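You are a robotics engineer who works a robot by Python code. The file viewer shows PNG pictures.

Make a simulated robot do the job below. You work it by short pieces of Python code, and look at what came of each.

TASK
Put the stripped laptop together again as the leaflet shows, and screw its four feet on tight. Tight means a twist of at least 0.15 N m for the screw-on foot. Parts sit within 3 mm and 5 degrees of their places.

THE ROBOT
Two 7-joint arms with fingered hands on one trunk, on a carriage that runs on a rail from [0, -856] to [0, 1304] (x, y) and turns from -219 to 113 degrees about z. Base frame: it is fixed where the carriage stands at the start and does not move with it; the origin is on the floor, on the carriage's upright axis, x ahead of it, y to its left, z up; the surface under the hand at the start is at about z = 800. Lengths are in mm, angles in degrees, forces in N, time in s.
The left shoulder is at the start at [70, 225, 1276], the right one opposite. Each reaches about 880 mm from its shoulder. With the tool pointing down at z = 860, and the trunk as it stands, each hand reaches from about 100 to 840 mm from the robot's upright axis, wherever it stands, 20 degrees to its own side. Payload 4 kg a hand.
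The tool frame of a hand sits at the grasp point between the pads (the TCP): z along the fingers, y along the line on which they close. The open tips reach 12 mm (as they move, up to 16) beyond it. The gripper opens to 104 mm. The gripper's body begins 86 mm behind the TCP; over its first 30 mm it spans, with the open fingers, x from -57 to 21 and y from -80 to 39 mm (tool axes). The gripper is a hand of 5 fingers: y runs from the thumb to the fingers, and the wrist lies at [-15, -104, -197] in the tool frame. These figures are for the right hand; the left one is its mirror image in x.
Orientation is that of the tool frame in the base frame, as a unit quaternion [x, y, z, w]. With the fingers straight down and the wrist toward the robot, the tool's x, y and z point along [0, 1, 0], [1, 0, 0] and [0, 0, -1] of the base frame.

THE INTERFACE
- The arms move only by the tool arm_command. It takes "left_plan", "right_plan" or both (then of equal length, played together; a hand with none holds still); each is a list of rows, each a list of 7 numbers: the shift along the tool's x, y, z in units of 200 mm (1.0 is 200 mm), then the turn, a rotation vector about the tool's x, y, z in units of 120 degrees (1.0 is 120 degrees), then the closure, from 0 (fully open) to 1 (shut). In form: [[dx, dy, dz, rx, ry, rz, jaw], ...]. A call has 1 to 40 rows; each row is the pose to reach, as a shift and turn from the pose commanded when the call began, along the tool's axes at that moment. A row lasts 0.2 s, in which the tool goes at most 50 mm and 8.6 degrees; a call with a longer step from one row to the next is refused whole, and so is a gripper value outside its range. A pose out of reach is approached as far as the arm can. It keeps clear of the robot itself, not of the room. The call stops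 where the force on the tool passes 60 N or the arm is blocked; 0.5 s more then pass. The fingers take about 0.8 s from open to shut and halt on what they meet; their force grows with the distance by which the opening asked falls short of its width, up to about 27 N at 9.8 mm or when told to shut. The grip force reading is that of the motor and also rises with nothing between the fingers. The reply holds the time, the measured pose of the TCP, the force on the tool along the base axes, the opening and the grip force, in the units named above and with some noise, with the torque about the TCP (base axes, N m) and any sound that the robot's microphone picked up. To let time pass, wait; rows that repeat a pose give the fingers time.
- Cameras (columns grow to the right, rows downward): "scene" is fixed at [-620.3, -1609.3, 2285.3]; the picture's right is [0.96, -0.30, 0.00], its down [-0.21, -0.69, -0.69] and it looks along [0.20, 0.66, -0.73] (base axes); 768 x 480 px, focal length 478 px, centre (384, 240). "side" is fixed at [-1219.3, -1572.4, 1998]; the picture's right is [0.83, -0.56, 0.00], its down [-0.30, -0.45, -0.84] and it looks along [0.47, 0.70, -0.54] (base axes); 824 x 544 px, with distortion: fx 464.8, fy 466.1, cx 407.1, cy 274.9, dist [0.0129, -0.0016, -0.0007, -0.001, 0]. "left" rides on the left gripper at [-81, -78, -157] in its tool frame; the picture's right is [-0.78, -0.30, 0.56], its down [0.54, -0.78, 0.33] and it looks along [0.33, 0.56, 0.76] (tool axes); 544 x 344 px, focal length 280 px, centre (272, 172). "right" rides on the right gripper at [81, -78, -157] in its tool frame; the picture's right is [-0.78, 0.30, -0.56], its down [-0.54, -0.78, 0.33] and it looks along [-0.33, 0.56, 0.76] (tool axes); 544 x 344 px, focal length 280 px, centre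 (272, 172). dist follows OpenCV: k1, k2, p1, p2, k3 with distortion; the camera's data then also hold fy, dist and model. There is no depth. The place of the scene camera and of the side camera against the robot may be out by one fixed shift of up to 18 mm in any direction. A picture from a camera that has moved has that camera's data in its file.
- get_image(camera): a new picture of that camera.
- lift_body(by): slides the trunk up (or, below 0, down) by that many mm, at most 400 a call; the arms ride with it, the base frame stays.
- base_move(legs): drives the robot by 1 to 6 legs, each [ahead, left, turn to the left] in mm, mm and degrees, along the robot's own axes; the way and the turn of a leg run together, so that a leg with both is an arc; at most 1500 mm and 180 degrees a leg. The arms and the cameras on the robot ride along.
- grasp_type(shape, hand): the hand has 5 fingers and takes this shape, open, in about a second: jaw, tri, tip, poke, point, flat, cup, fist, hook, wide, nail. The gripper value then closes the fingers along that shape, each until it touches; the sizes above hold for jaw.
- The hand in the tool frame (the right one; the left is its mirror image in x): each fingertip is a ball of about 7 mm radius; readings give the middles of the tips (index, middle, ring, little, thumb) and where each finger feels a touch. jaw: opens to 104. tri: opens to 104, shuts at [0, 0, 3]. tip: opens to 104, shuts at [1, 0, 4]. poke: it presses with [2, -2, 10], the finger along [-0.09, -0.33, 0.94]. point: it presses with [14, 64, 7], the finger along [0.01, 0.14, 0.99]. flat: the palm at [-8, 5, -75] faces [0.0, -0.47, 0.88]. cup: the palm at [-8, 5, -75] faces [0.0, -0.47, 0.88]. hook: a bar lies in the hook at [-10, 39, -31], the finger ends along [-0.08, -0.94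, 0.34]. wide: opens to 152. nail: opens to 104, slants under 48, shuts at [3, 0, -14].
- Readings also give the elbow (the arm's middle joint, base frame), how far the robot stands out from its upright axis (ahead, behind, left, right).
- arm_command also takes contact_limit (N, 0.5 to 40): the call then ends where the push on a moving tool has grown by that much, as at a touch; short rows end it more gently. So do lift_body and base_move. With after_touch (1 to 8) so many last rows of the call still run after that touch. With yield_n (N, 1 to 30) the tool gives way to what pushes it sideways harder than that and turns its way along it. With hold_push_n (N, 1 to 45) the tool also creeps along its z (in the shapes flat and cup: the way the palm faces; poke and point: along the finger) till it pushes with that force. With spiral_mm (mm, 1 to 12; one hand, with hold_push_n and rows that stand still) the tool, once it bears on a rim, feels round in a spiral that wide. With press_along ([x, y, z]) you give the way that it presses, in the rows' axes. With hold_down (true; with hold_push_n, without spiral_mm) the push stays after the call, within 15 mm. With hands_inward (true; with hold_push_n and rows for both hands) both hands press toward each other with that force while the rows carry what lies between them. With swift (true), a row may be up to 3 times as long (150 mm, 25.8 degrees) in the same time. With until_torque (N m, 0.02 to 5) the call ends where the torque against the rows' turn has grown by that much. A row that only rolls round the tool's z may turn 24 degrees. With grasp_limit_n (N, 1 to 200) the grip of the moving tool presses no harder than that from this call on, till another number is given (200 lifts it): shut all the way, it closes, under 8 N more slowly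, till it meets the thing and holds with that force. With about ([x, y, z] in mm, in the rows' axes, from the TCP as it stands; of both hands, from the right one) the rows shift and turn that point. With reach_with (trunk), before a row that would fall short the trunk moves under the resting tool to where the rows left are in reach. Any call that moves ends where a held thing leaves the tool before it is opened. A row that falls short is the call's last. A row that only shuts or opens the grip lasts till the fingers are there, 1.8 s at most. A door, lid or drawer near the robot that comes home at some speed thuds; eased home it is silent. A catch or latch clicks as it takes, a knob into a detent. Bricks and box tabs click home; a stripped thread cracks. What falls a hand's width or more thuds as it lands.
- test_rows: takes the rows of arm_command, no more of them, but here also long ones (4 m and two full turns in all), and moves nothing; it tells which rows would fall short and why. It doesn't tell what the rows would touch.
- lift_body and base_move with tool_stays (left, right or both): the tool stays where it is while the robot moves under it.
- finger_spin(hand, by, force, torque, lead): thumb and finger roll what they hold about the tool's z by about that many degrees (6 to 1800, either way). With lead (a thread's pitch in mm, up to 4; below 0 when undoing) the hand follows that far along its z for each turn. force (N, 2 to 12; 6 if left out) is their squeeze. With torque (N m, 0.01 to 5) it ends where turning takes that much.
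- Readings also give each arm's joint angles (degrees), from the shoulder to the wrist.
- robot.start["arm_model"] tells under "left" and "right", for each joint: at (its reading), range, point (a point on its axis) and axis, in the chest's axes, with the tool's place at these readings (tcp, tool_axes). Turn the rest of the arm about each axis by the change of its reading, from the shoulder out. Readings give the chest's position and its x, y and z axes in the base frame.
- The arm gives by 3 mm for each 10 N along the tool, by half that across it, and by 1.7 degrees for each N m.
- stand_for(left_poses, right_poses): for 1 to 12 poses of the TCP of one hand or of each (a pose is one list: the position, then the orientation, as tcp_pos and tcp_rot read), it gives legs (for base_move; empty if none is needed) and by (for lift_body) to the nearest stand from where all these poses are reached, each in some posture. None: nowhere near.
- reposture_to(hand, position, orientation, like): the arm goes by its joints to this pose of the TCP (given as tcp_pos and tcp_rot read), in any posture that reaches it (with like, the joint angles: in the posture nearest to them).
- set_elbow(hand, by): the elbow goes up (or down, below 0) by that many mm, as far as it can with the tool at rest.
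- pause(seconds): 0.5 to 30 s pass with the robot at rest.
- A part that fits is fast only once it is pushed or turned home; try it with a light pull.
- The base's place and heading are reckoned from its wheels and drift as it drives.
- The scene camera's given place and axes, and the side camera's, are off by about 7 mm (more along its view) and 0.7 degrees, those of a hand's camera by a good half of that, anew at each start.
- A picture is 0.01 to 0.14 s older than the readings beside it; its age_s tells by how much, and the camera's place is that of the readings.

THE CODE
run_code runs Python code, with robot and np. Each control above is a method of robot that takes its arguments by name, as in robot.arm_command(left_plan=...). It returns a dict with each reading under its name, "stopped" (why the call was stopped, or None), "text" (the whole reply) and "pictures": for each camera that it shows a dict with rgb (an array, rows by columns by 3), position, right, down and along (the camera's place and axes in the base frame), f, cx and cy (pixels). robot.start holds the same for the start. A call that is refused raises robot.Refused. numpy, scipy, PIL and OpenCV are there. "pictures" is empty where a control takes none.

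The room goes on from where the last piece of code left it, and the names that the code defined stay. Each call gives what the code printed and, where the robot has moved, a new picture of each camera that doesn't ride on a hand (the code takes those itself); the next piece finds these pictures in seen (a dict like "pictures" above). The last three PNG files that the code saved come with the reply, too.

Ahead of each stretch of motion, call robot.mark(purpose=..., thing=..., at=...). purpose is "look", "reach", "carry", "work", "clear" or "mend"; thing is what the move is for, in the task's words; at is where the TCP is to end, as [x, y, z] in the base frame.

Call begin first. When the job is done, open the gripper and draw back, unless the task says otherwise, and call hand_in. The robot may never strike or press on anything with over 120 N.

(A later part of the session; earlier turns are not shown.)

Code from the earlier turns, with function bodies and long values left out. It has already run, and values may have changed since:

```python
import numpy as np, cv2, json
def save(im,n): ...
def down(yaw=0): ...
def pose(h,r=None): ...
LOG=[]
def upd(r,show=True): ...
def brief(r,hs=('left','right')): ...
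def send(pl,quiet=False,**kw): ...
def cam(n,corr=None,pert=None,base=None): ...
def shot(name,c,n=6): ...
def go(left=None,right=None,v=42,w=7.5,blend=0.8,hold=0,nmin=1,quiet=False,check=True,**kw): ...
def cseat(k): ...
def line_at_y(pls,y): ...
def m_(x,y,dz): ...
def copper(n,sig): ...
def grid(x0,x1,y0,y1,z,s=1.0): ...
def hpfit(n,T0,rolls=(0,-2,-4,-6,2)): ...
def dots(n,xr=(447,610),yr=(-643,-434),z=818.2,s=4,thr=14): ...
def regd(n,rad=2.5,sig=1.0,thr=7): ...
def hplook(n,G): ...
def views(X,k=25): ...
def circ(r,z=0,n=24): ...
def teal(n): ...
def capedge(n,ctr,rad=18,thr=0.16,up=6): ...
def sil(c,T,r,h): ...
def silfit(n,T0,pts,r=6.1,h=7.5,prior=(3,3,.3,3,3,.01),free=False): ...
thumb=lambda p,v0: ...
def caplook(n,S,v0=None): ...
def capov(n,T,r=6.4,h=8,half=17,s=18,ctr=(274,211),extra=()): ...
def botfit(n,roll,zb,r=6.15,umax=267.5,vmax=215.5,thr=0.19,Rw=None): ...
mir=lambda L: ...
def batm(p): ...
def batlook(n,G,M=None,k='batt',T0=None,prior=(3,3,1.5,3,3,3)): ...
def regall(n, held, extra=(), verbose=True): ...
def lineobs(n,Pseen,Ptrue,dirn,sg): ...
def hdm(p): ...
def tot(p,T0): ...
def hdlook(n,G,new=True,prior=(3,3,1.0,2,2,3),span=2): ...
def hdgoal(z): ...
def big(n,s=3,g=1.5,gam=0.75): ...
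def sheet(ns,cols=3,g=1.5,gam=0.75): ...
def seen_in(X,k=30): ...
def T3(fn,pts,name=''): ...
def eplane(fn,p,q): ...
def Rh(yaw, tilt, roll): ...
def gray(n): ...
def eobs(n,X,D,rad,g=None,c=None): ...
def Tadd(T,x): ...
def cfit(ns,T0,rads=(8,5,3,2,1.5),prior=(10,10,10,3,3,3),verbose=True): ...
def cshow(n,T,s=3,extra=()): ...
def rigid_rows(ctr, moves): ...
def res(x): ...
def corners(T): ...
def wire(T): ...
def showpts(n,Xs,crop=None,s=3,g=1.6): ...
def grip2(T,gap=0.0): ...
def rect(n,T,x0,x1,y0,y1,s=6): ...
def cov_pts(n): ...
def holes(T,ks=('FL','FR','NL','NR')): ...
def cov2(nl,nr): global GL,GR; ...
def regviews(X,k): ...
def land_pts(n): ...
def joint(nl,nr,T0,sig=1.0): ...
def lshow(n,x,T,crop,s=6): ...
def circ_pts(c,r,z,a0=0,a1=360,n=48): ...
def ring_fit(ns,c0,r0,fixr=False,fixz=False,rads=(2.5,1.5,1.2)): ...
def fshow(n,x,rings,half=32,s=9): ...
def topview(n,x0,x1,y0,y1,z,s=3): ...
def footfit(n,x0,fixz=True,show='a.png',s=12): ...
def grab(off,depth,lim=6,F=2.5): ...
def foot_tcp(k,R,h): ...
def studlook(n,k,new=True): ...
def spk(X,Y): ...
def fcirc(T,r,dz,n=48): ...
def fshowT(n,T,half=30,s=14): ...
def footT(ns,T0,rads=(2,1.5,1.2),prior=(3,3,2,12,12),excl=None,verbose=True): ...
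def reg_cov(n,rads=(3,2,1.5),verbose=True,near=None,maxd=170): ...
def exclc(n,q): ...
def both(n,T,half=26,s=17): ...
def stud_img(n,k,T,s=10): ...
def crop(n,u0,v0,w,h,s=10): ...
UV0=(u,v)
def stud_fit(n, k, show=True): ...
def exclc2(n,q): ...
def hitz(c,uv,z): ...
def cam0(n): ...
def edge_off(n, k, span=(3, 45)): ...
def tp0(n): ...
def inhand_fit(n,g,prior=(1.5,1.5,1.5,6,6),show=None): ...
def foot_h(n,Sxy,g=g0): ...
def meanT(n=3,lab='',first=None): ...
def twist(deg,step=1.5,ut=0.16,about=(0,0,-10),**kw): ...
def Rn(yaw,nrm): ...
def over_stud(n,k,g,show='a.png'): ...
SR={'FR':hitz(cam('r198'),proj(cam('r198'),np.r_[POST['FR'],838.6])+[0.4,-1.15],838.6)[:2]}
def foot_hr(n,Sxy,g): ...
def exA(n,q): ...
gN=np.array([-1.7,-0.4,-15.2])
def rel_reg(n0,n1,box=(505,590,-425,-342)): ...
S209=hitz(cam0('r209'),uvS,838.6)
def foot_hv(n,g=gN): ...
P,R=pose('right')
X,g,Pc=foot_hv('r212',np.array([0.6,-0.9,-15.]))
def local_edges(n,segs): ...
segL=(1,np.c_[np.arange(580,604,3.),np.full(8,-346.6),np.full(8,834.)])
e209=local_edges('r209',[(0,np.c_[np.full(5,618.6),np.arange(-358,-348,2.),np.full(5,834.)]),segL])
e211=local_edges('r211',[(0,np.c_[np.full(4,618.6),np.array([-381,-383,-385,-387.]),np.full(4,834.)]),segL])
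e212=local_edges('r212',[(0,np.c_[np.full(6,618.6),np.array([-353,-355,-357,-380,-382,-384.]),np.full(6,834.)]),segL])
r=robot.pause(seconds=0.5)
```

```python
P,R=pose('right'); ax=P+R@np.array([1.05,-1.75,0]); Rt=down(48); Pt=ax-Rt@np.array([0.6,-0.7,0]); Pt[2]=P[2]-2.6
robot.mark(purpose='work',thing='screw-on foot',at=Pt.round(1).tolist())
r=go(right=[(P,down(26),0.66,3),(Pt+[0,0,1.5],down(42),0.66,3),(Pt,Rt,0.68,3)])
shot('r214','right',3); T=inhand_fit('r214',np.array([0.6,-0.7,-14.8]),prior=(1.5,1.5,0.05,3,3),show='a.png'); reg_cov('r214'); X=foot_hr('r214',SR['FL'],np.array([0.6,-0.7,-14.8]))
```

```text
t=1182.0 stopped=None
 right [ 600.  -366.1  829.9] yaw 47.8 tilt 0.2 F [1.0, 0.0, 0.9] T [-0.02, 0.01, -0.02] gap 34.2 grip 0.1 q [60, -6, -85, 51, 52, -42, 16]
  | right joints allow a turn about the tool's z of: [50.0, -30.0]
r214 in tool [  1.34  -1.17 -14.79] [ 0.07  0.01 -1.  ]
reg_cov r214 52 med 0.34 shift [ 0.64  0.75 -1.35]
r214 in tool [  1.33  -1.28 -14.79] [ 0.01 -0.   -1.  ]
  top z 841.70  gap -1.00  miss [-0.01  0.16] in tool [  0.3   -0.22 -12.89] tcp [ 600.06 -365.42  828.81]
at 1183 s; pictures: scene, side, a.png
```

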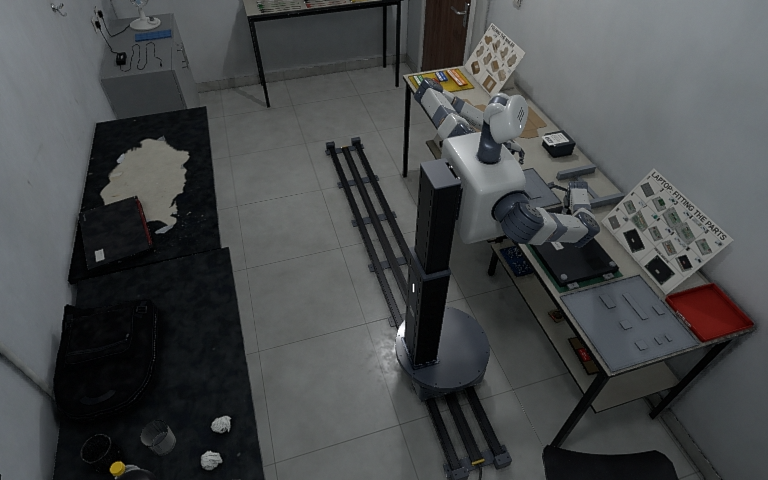

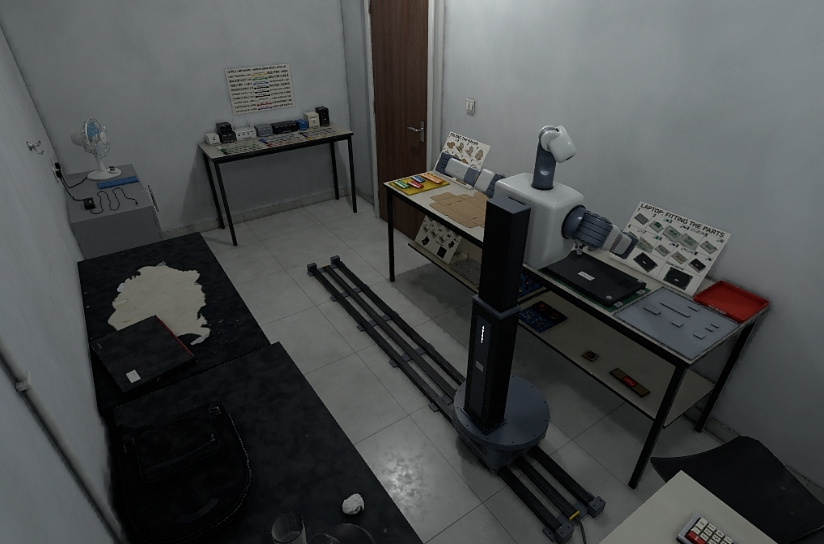

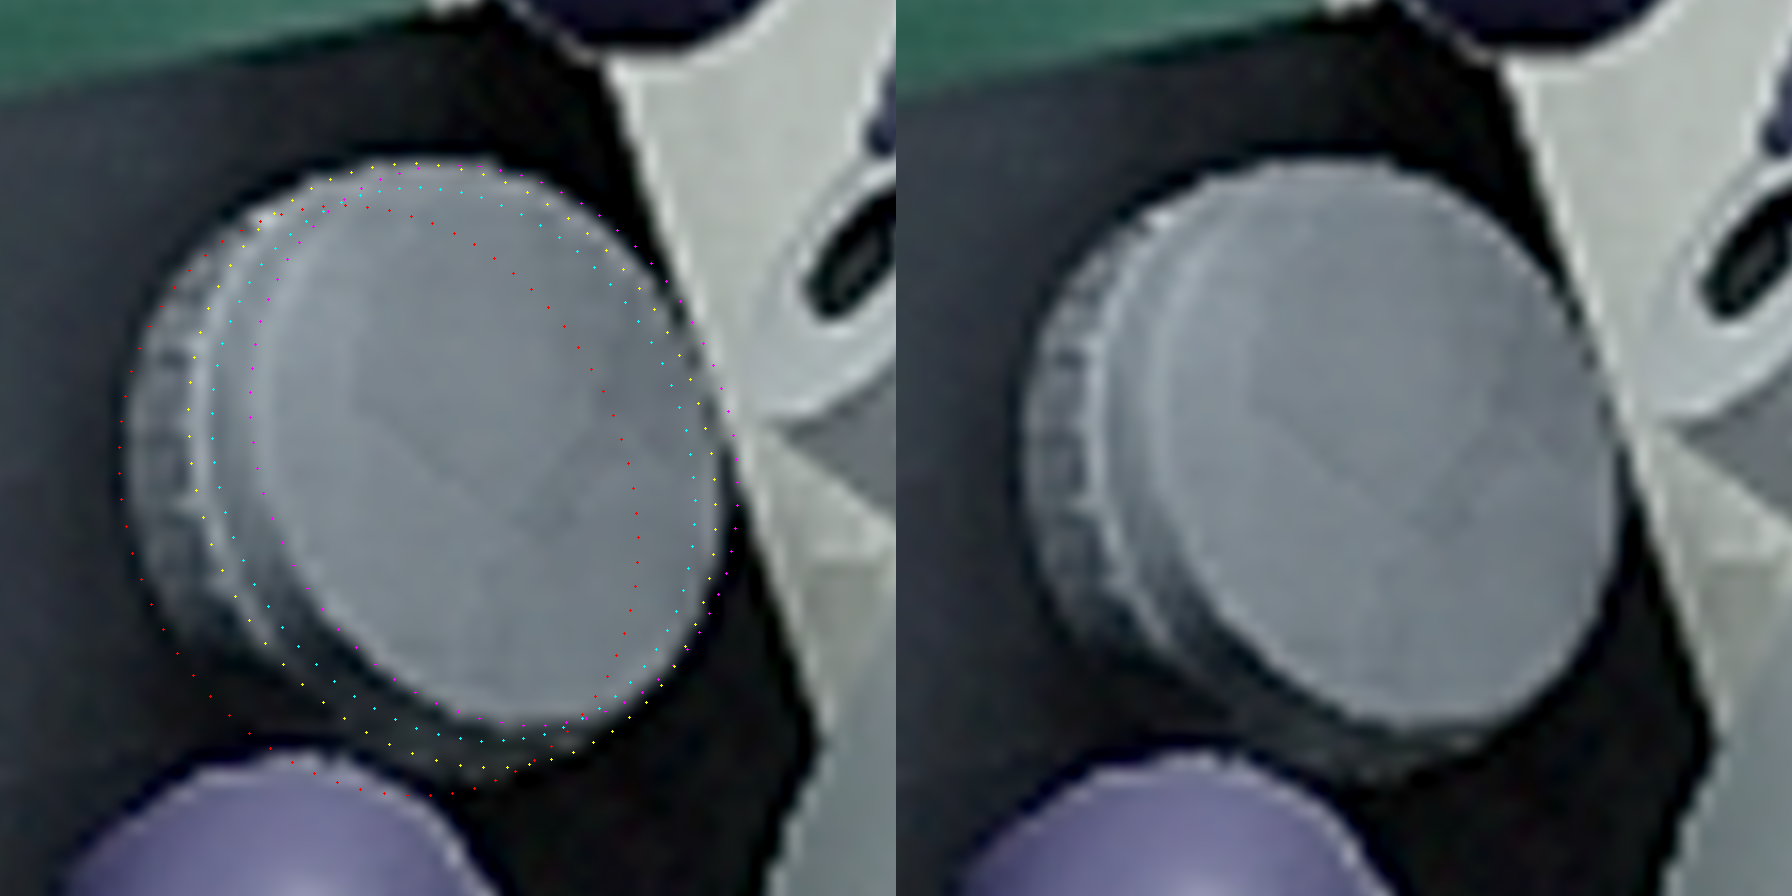

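```python
r=send({'right_plan':[[0,0,1.4/200,0,0,0,0.72],[0,0,1.4/200,0,0,0,1.0]]},grasp_limit_n=16)
if r['right_finger_gap']>12:
    r=twist(27,step=1.5,ut=0.19,about=(0.3,-0.6,-10)); print([r['right_fingertips'][i] for i in (0,4)])
    F,Tq=meanT(4,'twisted')
shot('r215','right',2); save(np.hstack([crop(n,UV0[0]-35,UV0[1]-40,70,80,12) for n in ('r214','r215')]),'a.png')
```

```text
t=1186.2 stopped=None
 right [ 598.8 -365.9  829.4] yaw 47.7 tilt 0.2 F [0.9, 0.9, 1.2] T [-0.02, 0.03, -0.05] gap 18.4 grip 11.5 q [60, -6, -85, 51, 52, -42, 16]
  | right_touch: [[-0.1, 10.9, -7.6], -, -, -, [-0.9, -11.9, -9.2]]
  | right joints allow a turn about the tool's z of: [50.0, -30.0]
t=1190.2 stopped=stopped in row 14 (right hand): the torque grew by the amount asked; the commanded pose is now the measured one
 right [ 599.3 -365.5  829.6] yaw 29.6 tilt 0.3 F [0.3, 1.3, 0.7] T [-0.01, -0.01, 0.12] gap 16.6 grip 16.0 q [59, -7, -85, 54, 34, -49, 45]
  | right_touch: [[-1.9, 11.2, -8.1], -, -, -, [-1.3, -12.4, -8.2]]
  | right joints allow a turn about the tool's z of: [30.0, -50.0]
  | stopped in row 14 (right hand): the torque grew by the amount asked; the commanded pose is now the measured one
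[[3.3, 16.4, -13.2], [3.4, -17.3, -16.0]]
twisted F [-1.6   0.57  0.21] T [-0.03 -0.01  0.15] Tz [0.15 0.16 0.17 0.13] tcp [599.4, -364.7, 830.1] yaw 29.6 grip 16.1 [[-0.9, 10.9, -8.1], None, None, None, [0.6, -12.1, -8.5]] [[3.3, 16.4, -13.2], [3.4, -17.3, -16.0]]
at 1193 s; pictures: scene, side, a.png
```

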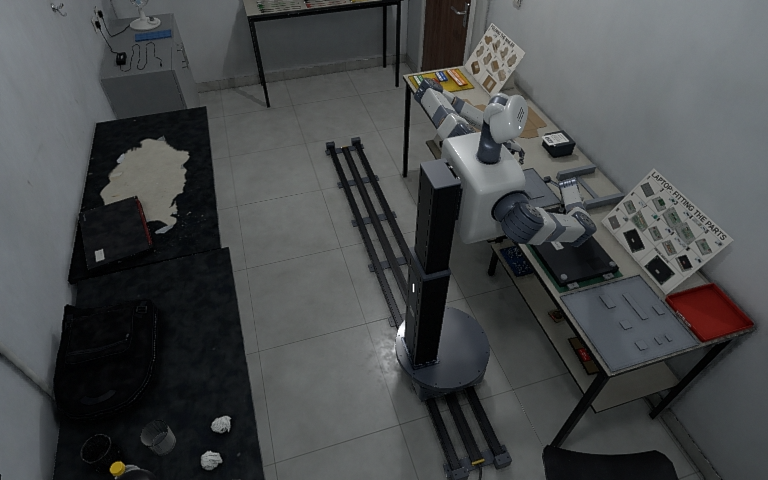

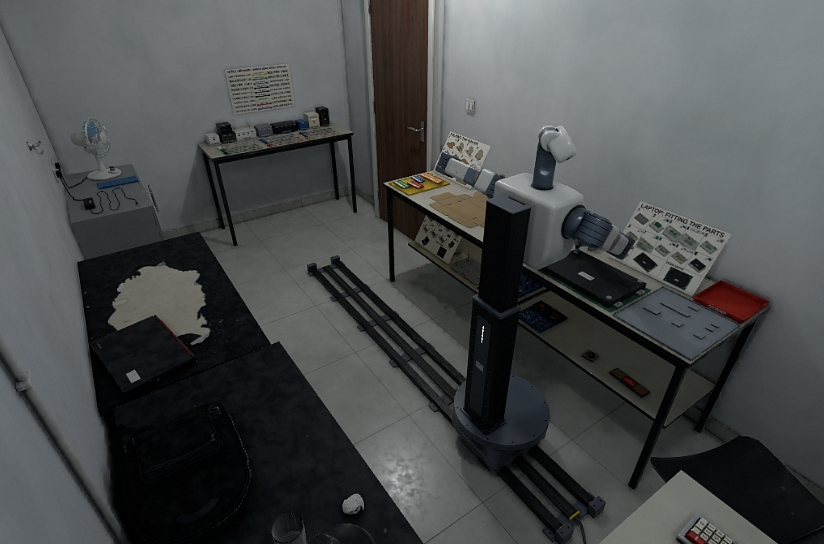

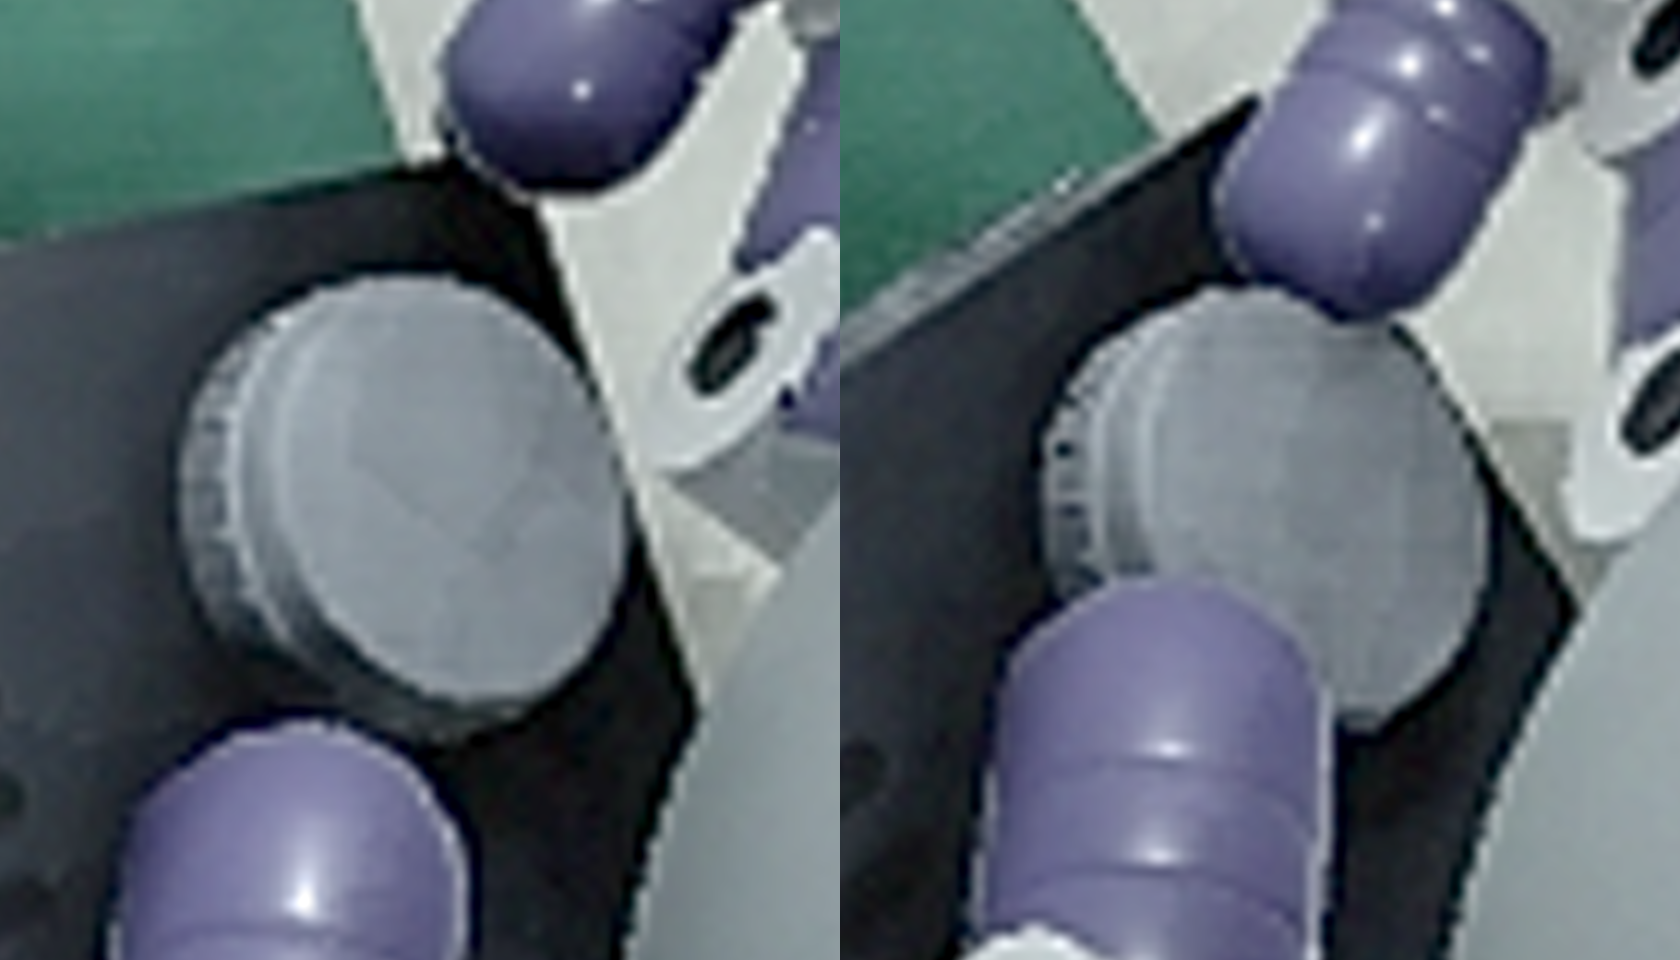

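```python
r=twist(9,step=1.5,ut=0.11,about=(0,-0.6,-10),grasp_limit_n=17); print([r['right_fingertips'][i] for i in (0,4)])
F,Tq=meanT(4,'twisted')
```

```text
t=1196.9 stopped=None
 right [ 598.6 -363.8  828.9] yaw 20.9 tilt 0.3 F [-2.0, 1.0, 0.7] T [-0.06, -0.01, 0.22] gap 16.5 grip 17.1 q [58, -9, -85, 54, 28, -54, 56]
  | right_touch: [[-1.8, 11.4, -7.7], -, -, -, [0.2, -11.6, -7.5]]
  | right joints allow a turn about the tool's z of: [20.0, -60.0]
[[3.3, 16.4, -13.2], [0.9, -17.1, -15.5]]
twisted F [-1.46  2.38 -0.12] T [-0.   -0.03  0.23] Tz [0.23 0.23 0.22 0.25] tcp [599.1, -364.0, 828.5] yaw 20.9 grip 16.8 [[-2.2, 10.9, -8.0], None, None, None, [0.3, -12.8, -8.5]] [[3.3, 16.4, -13.2], [0.9, -17.1, -15.5]]
at 1200 s; pictures: scene, side
```

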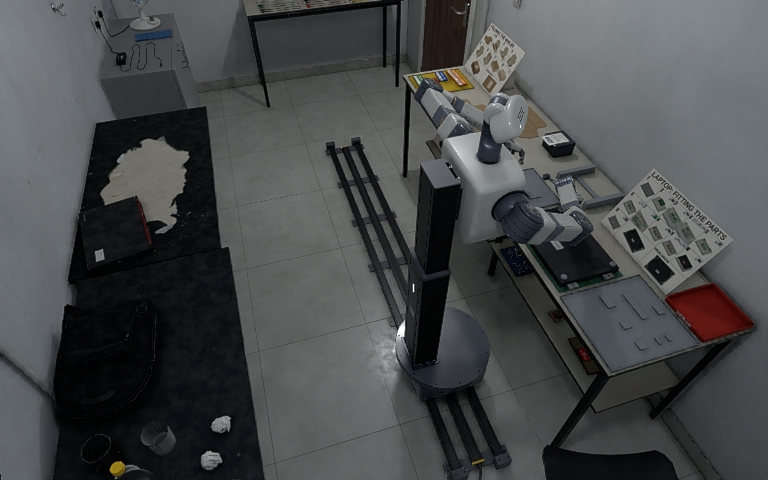

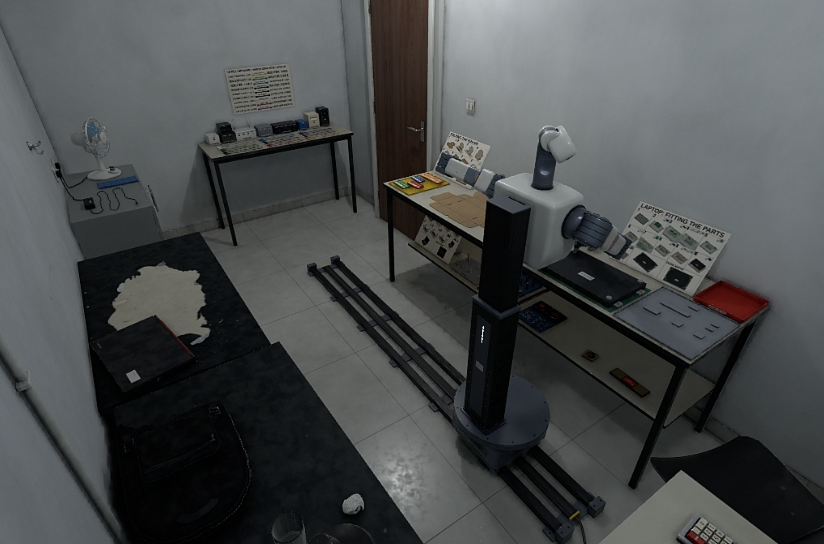

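```python
Pend=np.array([430,-830,990.])
robot.mark(purpose='clear',thing='laptop',at=Pend.tolist())
r=send({'right_plan':[[0,0,0,0,0,0,0.65]]},quiet=True)
P,R=pose('right')
r=go(right=[(P+[0,0,24],R,0.65,12),(np.array([570,-440,925.]),down(28),0.2,36),(np.array([490,-640,980.]),down(36),0.0,42),(Pend,down(42),0.0,36)],grasp_limit_n=200)
brief(r)
shot('r216','right',6); shot('l78','left',4); shot('sc216','scene',4); shot('sd216','side',4)
save(big('r216',3),'a.png'); save(big('sc216',5)[130*5:380*5,440*5:768*5],'b.png'); save(big('sd216',6)[170*6:380*6,500*6:790*6],'c.png')
```

```text
t=1205.7 stopped=None
 right [ 432.3 -829.9  991.8] yaw 41.6 tilt 0.1 F [-0.5, 0.6, 0.0] T [-0.03, -0.02, 0.0] gap 103.4 grip 0.1 q [64, 86, -78, 126, 80, -42, -1]
  | right joints allow a turn about the tool's z of: [140.0, -190.0]
t=1205.7 stopped=None
 left [ 433.7 -118.5  934.7] yaw -0.2 tilt 0.2 F [0.0, -0.2, 0.6] T [0.03, -0.02, 0.0] gap 96.7 grip 0.1 q [56, 93, -84, 121, 46, -36, 50]
 right [ 432.3 -829.9  991.8] yaw 41.6 tilt 0.1 F [-0.5, 0.6, 0.0] T [-0.03, -0.02, 0.0] gap 103.4 grip 0.1 q [64, 86, -78, 126, 80, -42, -1]
  | right joints allow a turn about the tool's z of: [140.0, -190.0]
at 1210 s; pictures: scene, side, a.png, b.png, c.png
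```

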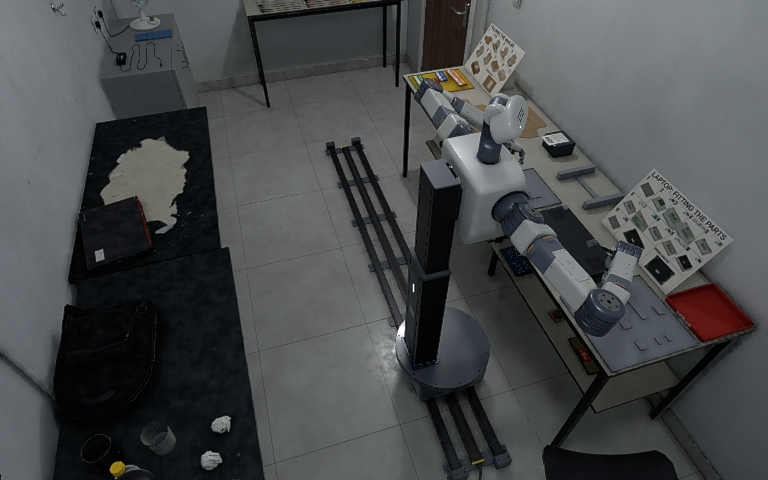

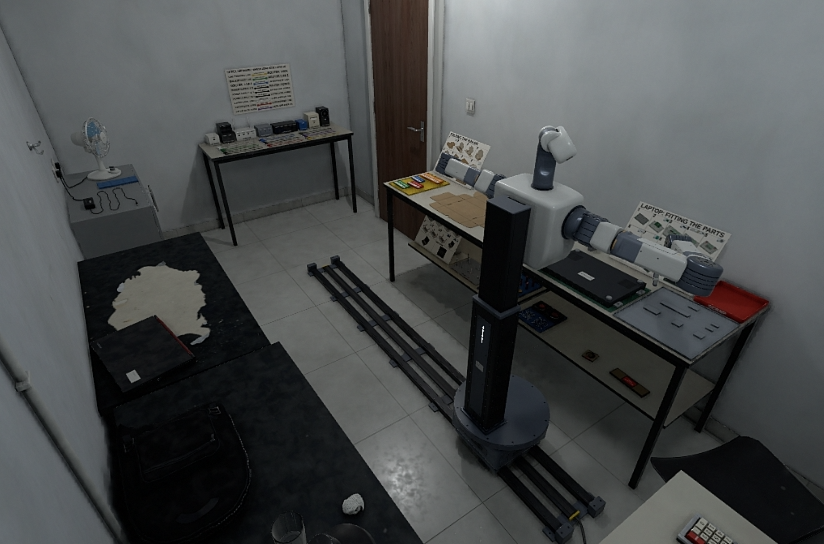

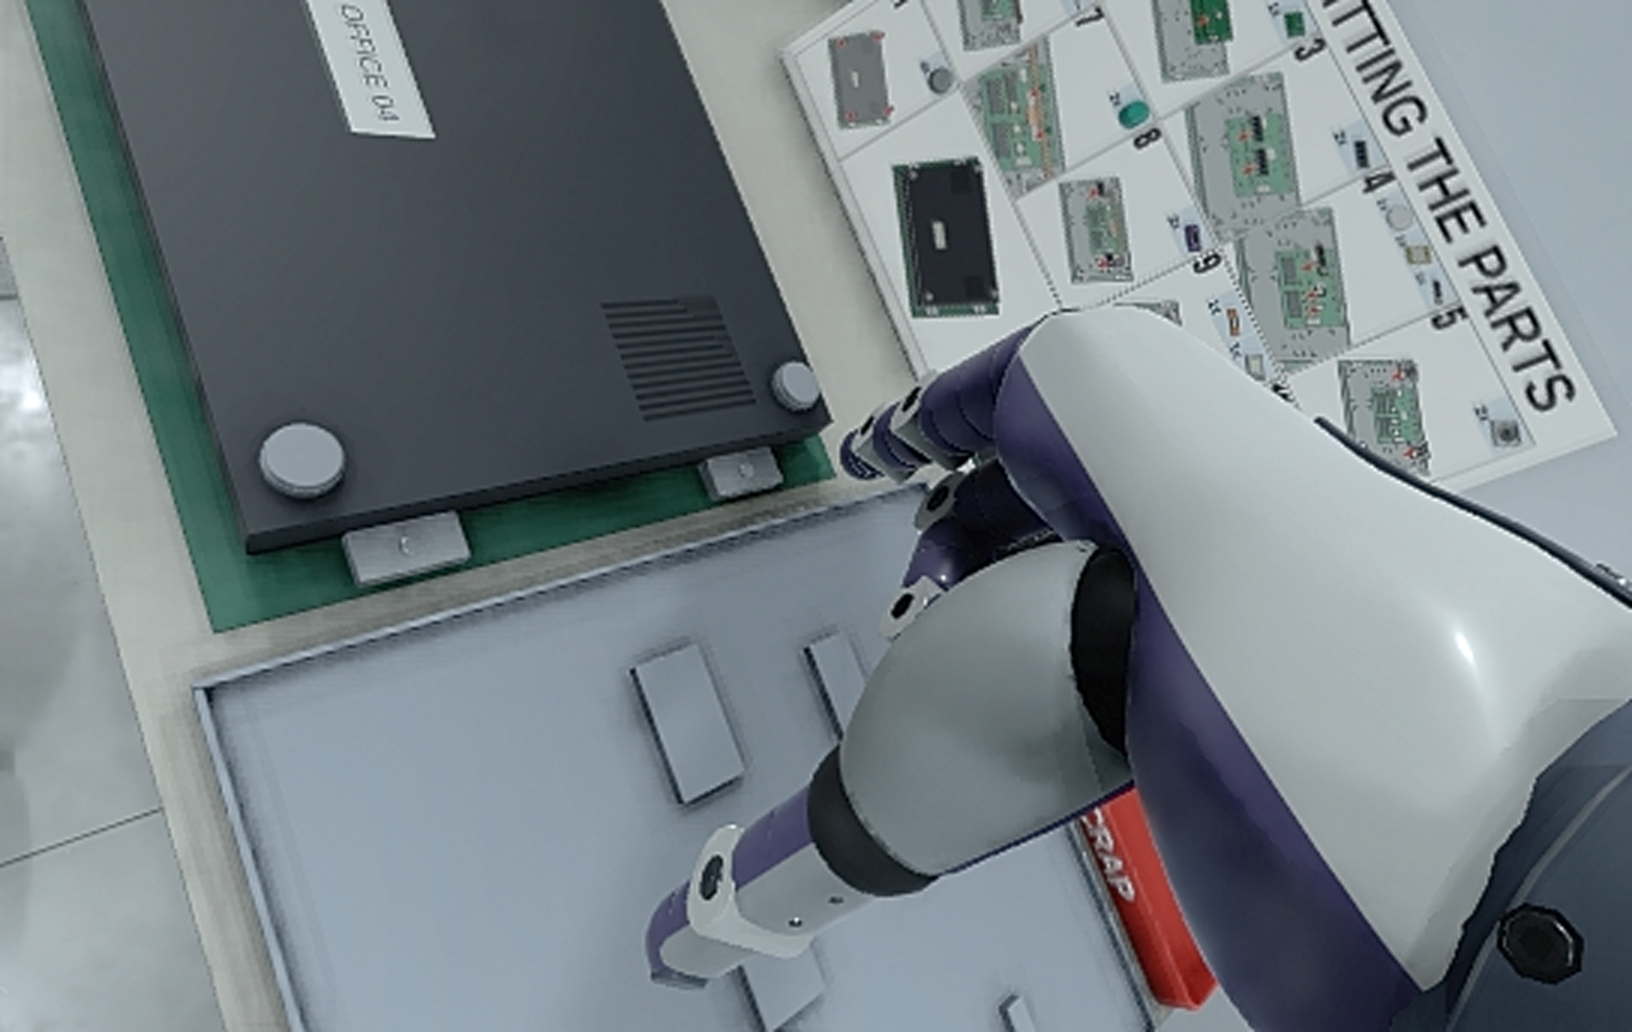

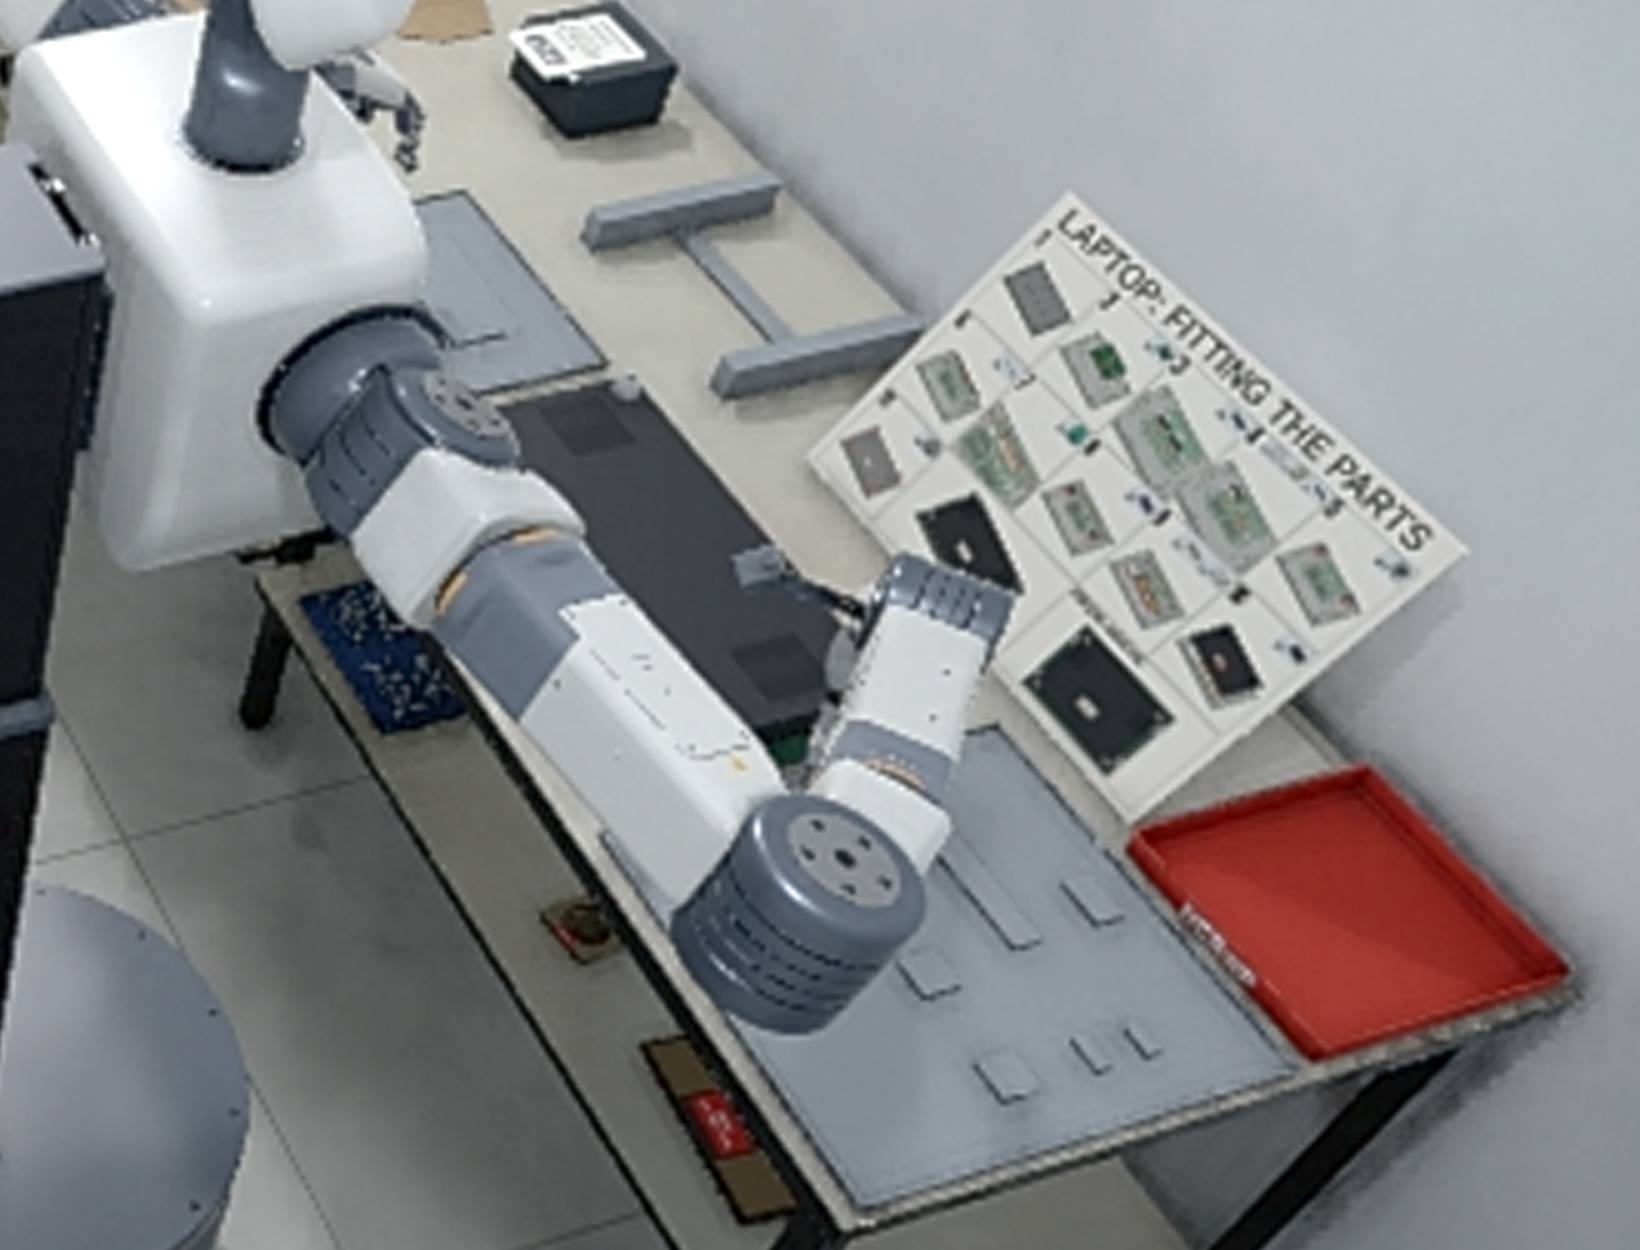

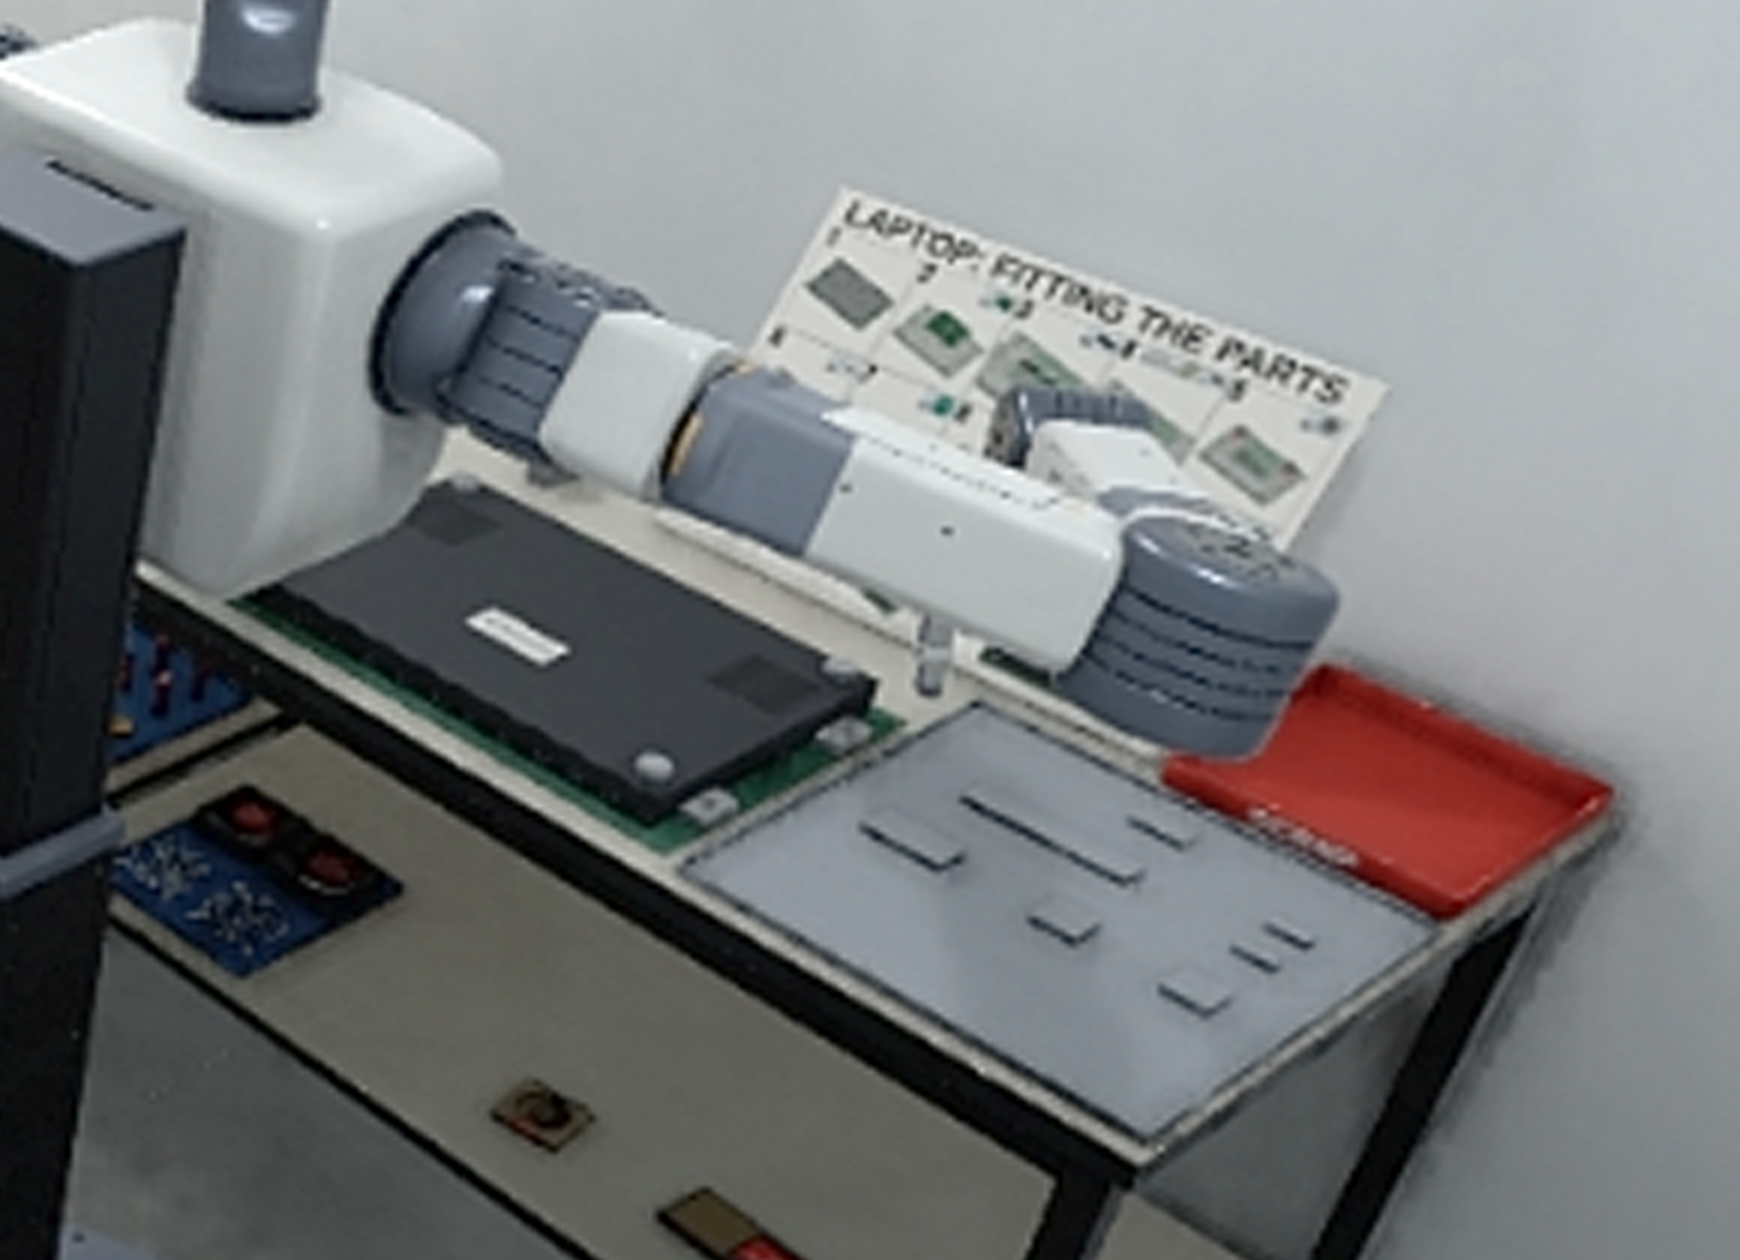

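```python
save(big('l78',3),'a.png')
print(type(LOG),len(LOG))
import re
for e in LOG:
    t=e['text'] if isinstance(e,dict) and 'text' in e else str(e)
    m=[l for l in t.split('\n') if re.search(r'sound|heard|click|crack|thud|pop|snap',l,re.I)]
    if m: print(t.split('\n')[0][:30],[x[:160] for x in m])
```

```text
<class 'list'> 360
clock: 104.0 ['heard: snap']
clock: 111.7 ['heard: snap']
clock: 124.6 ['heard: snap']
clock: 147.8 ['heard: snap']
clock: 168.3 ['heard: snap']
clock: 278.1 ['heard: snap']
clock: 304.4 ['heard: snap']
clock: 308.3 ['heard: pop']
clock: 316.2 ['heard: snap']
at 1210 s; pictures: a.png
```

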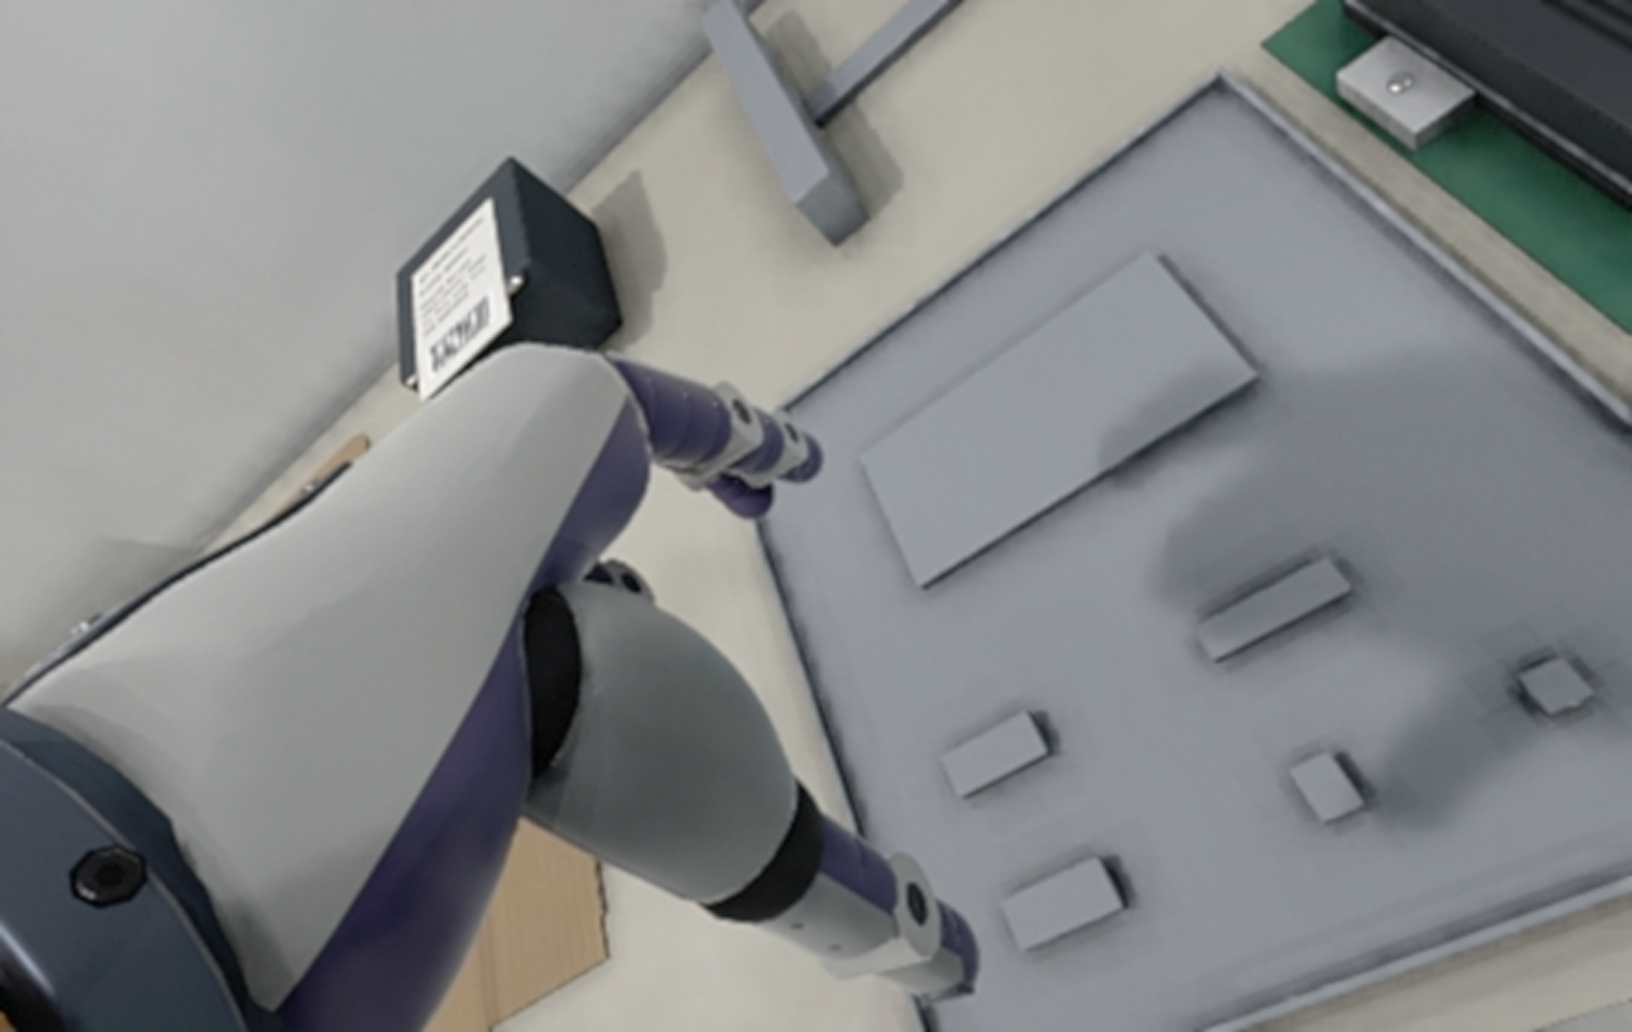

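Request:
hand_in()

```text
Handed in.
```

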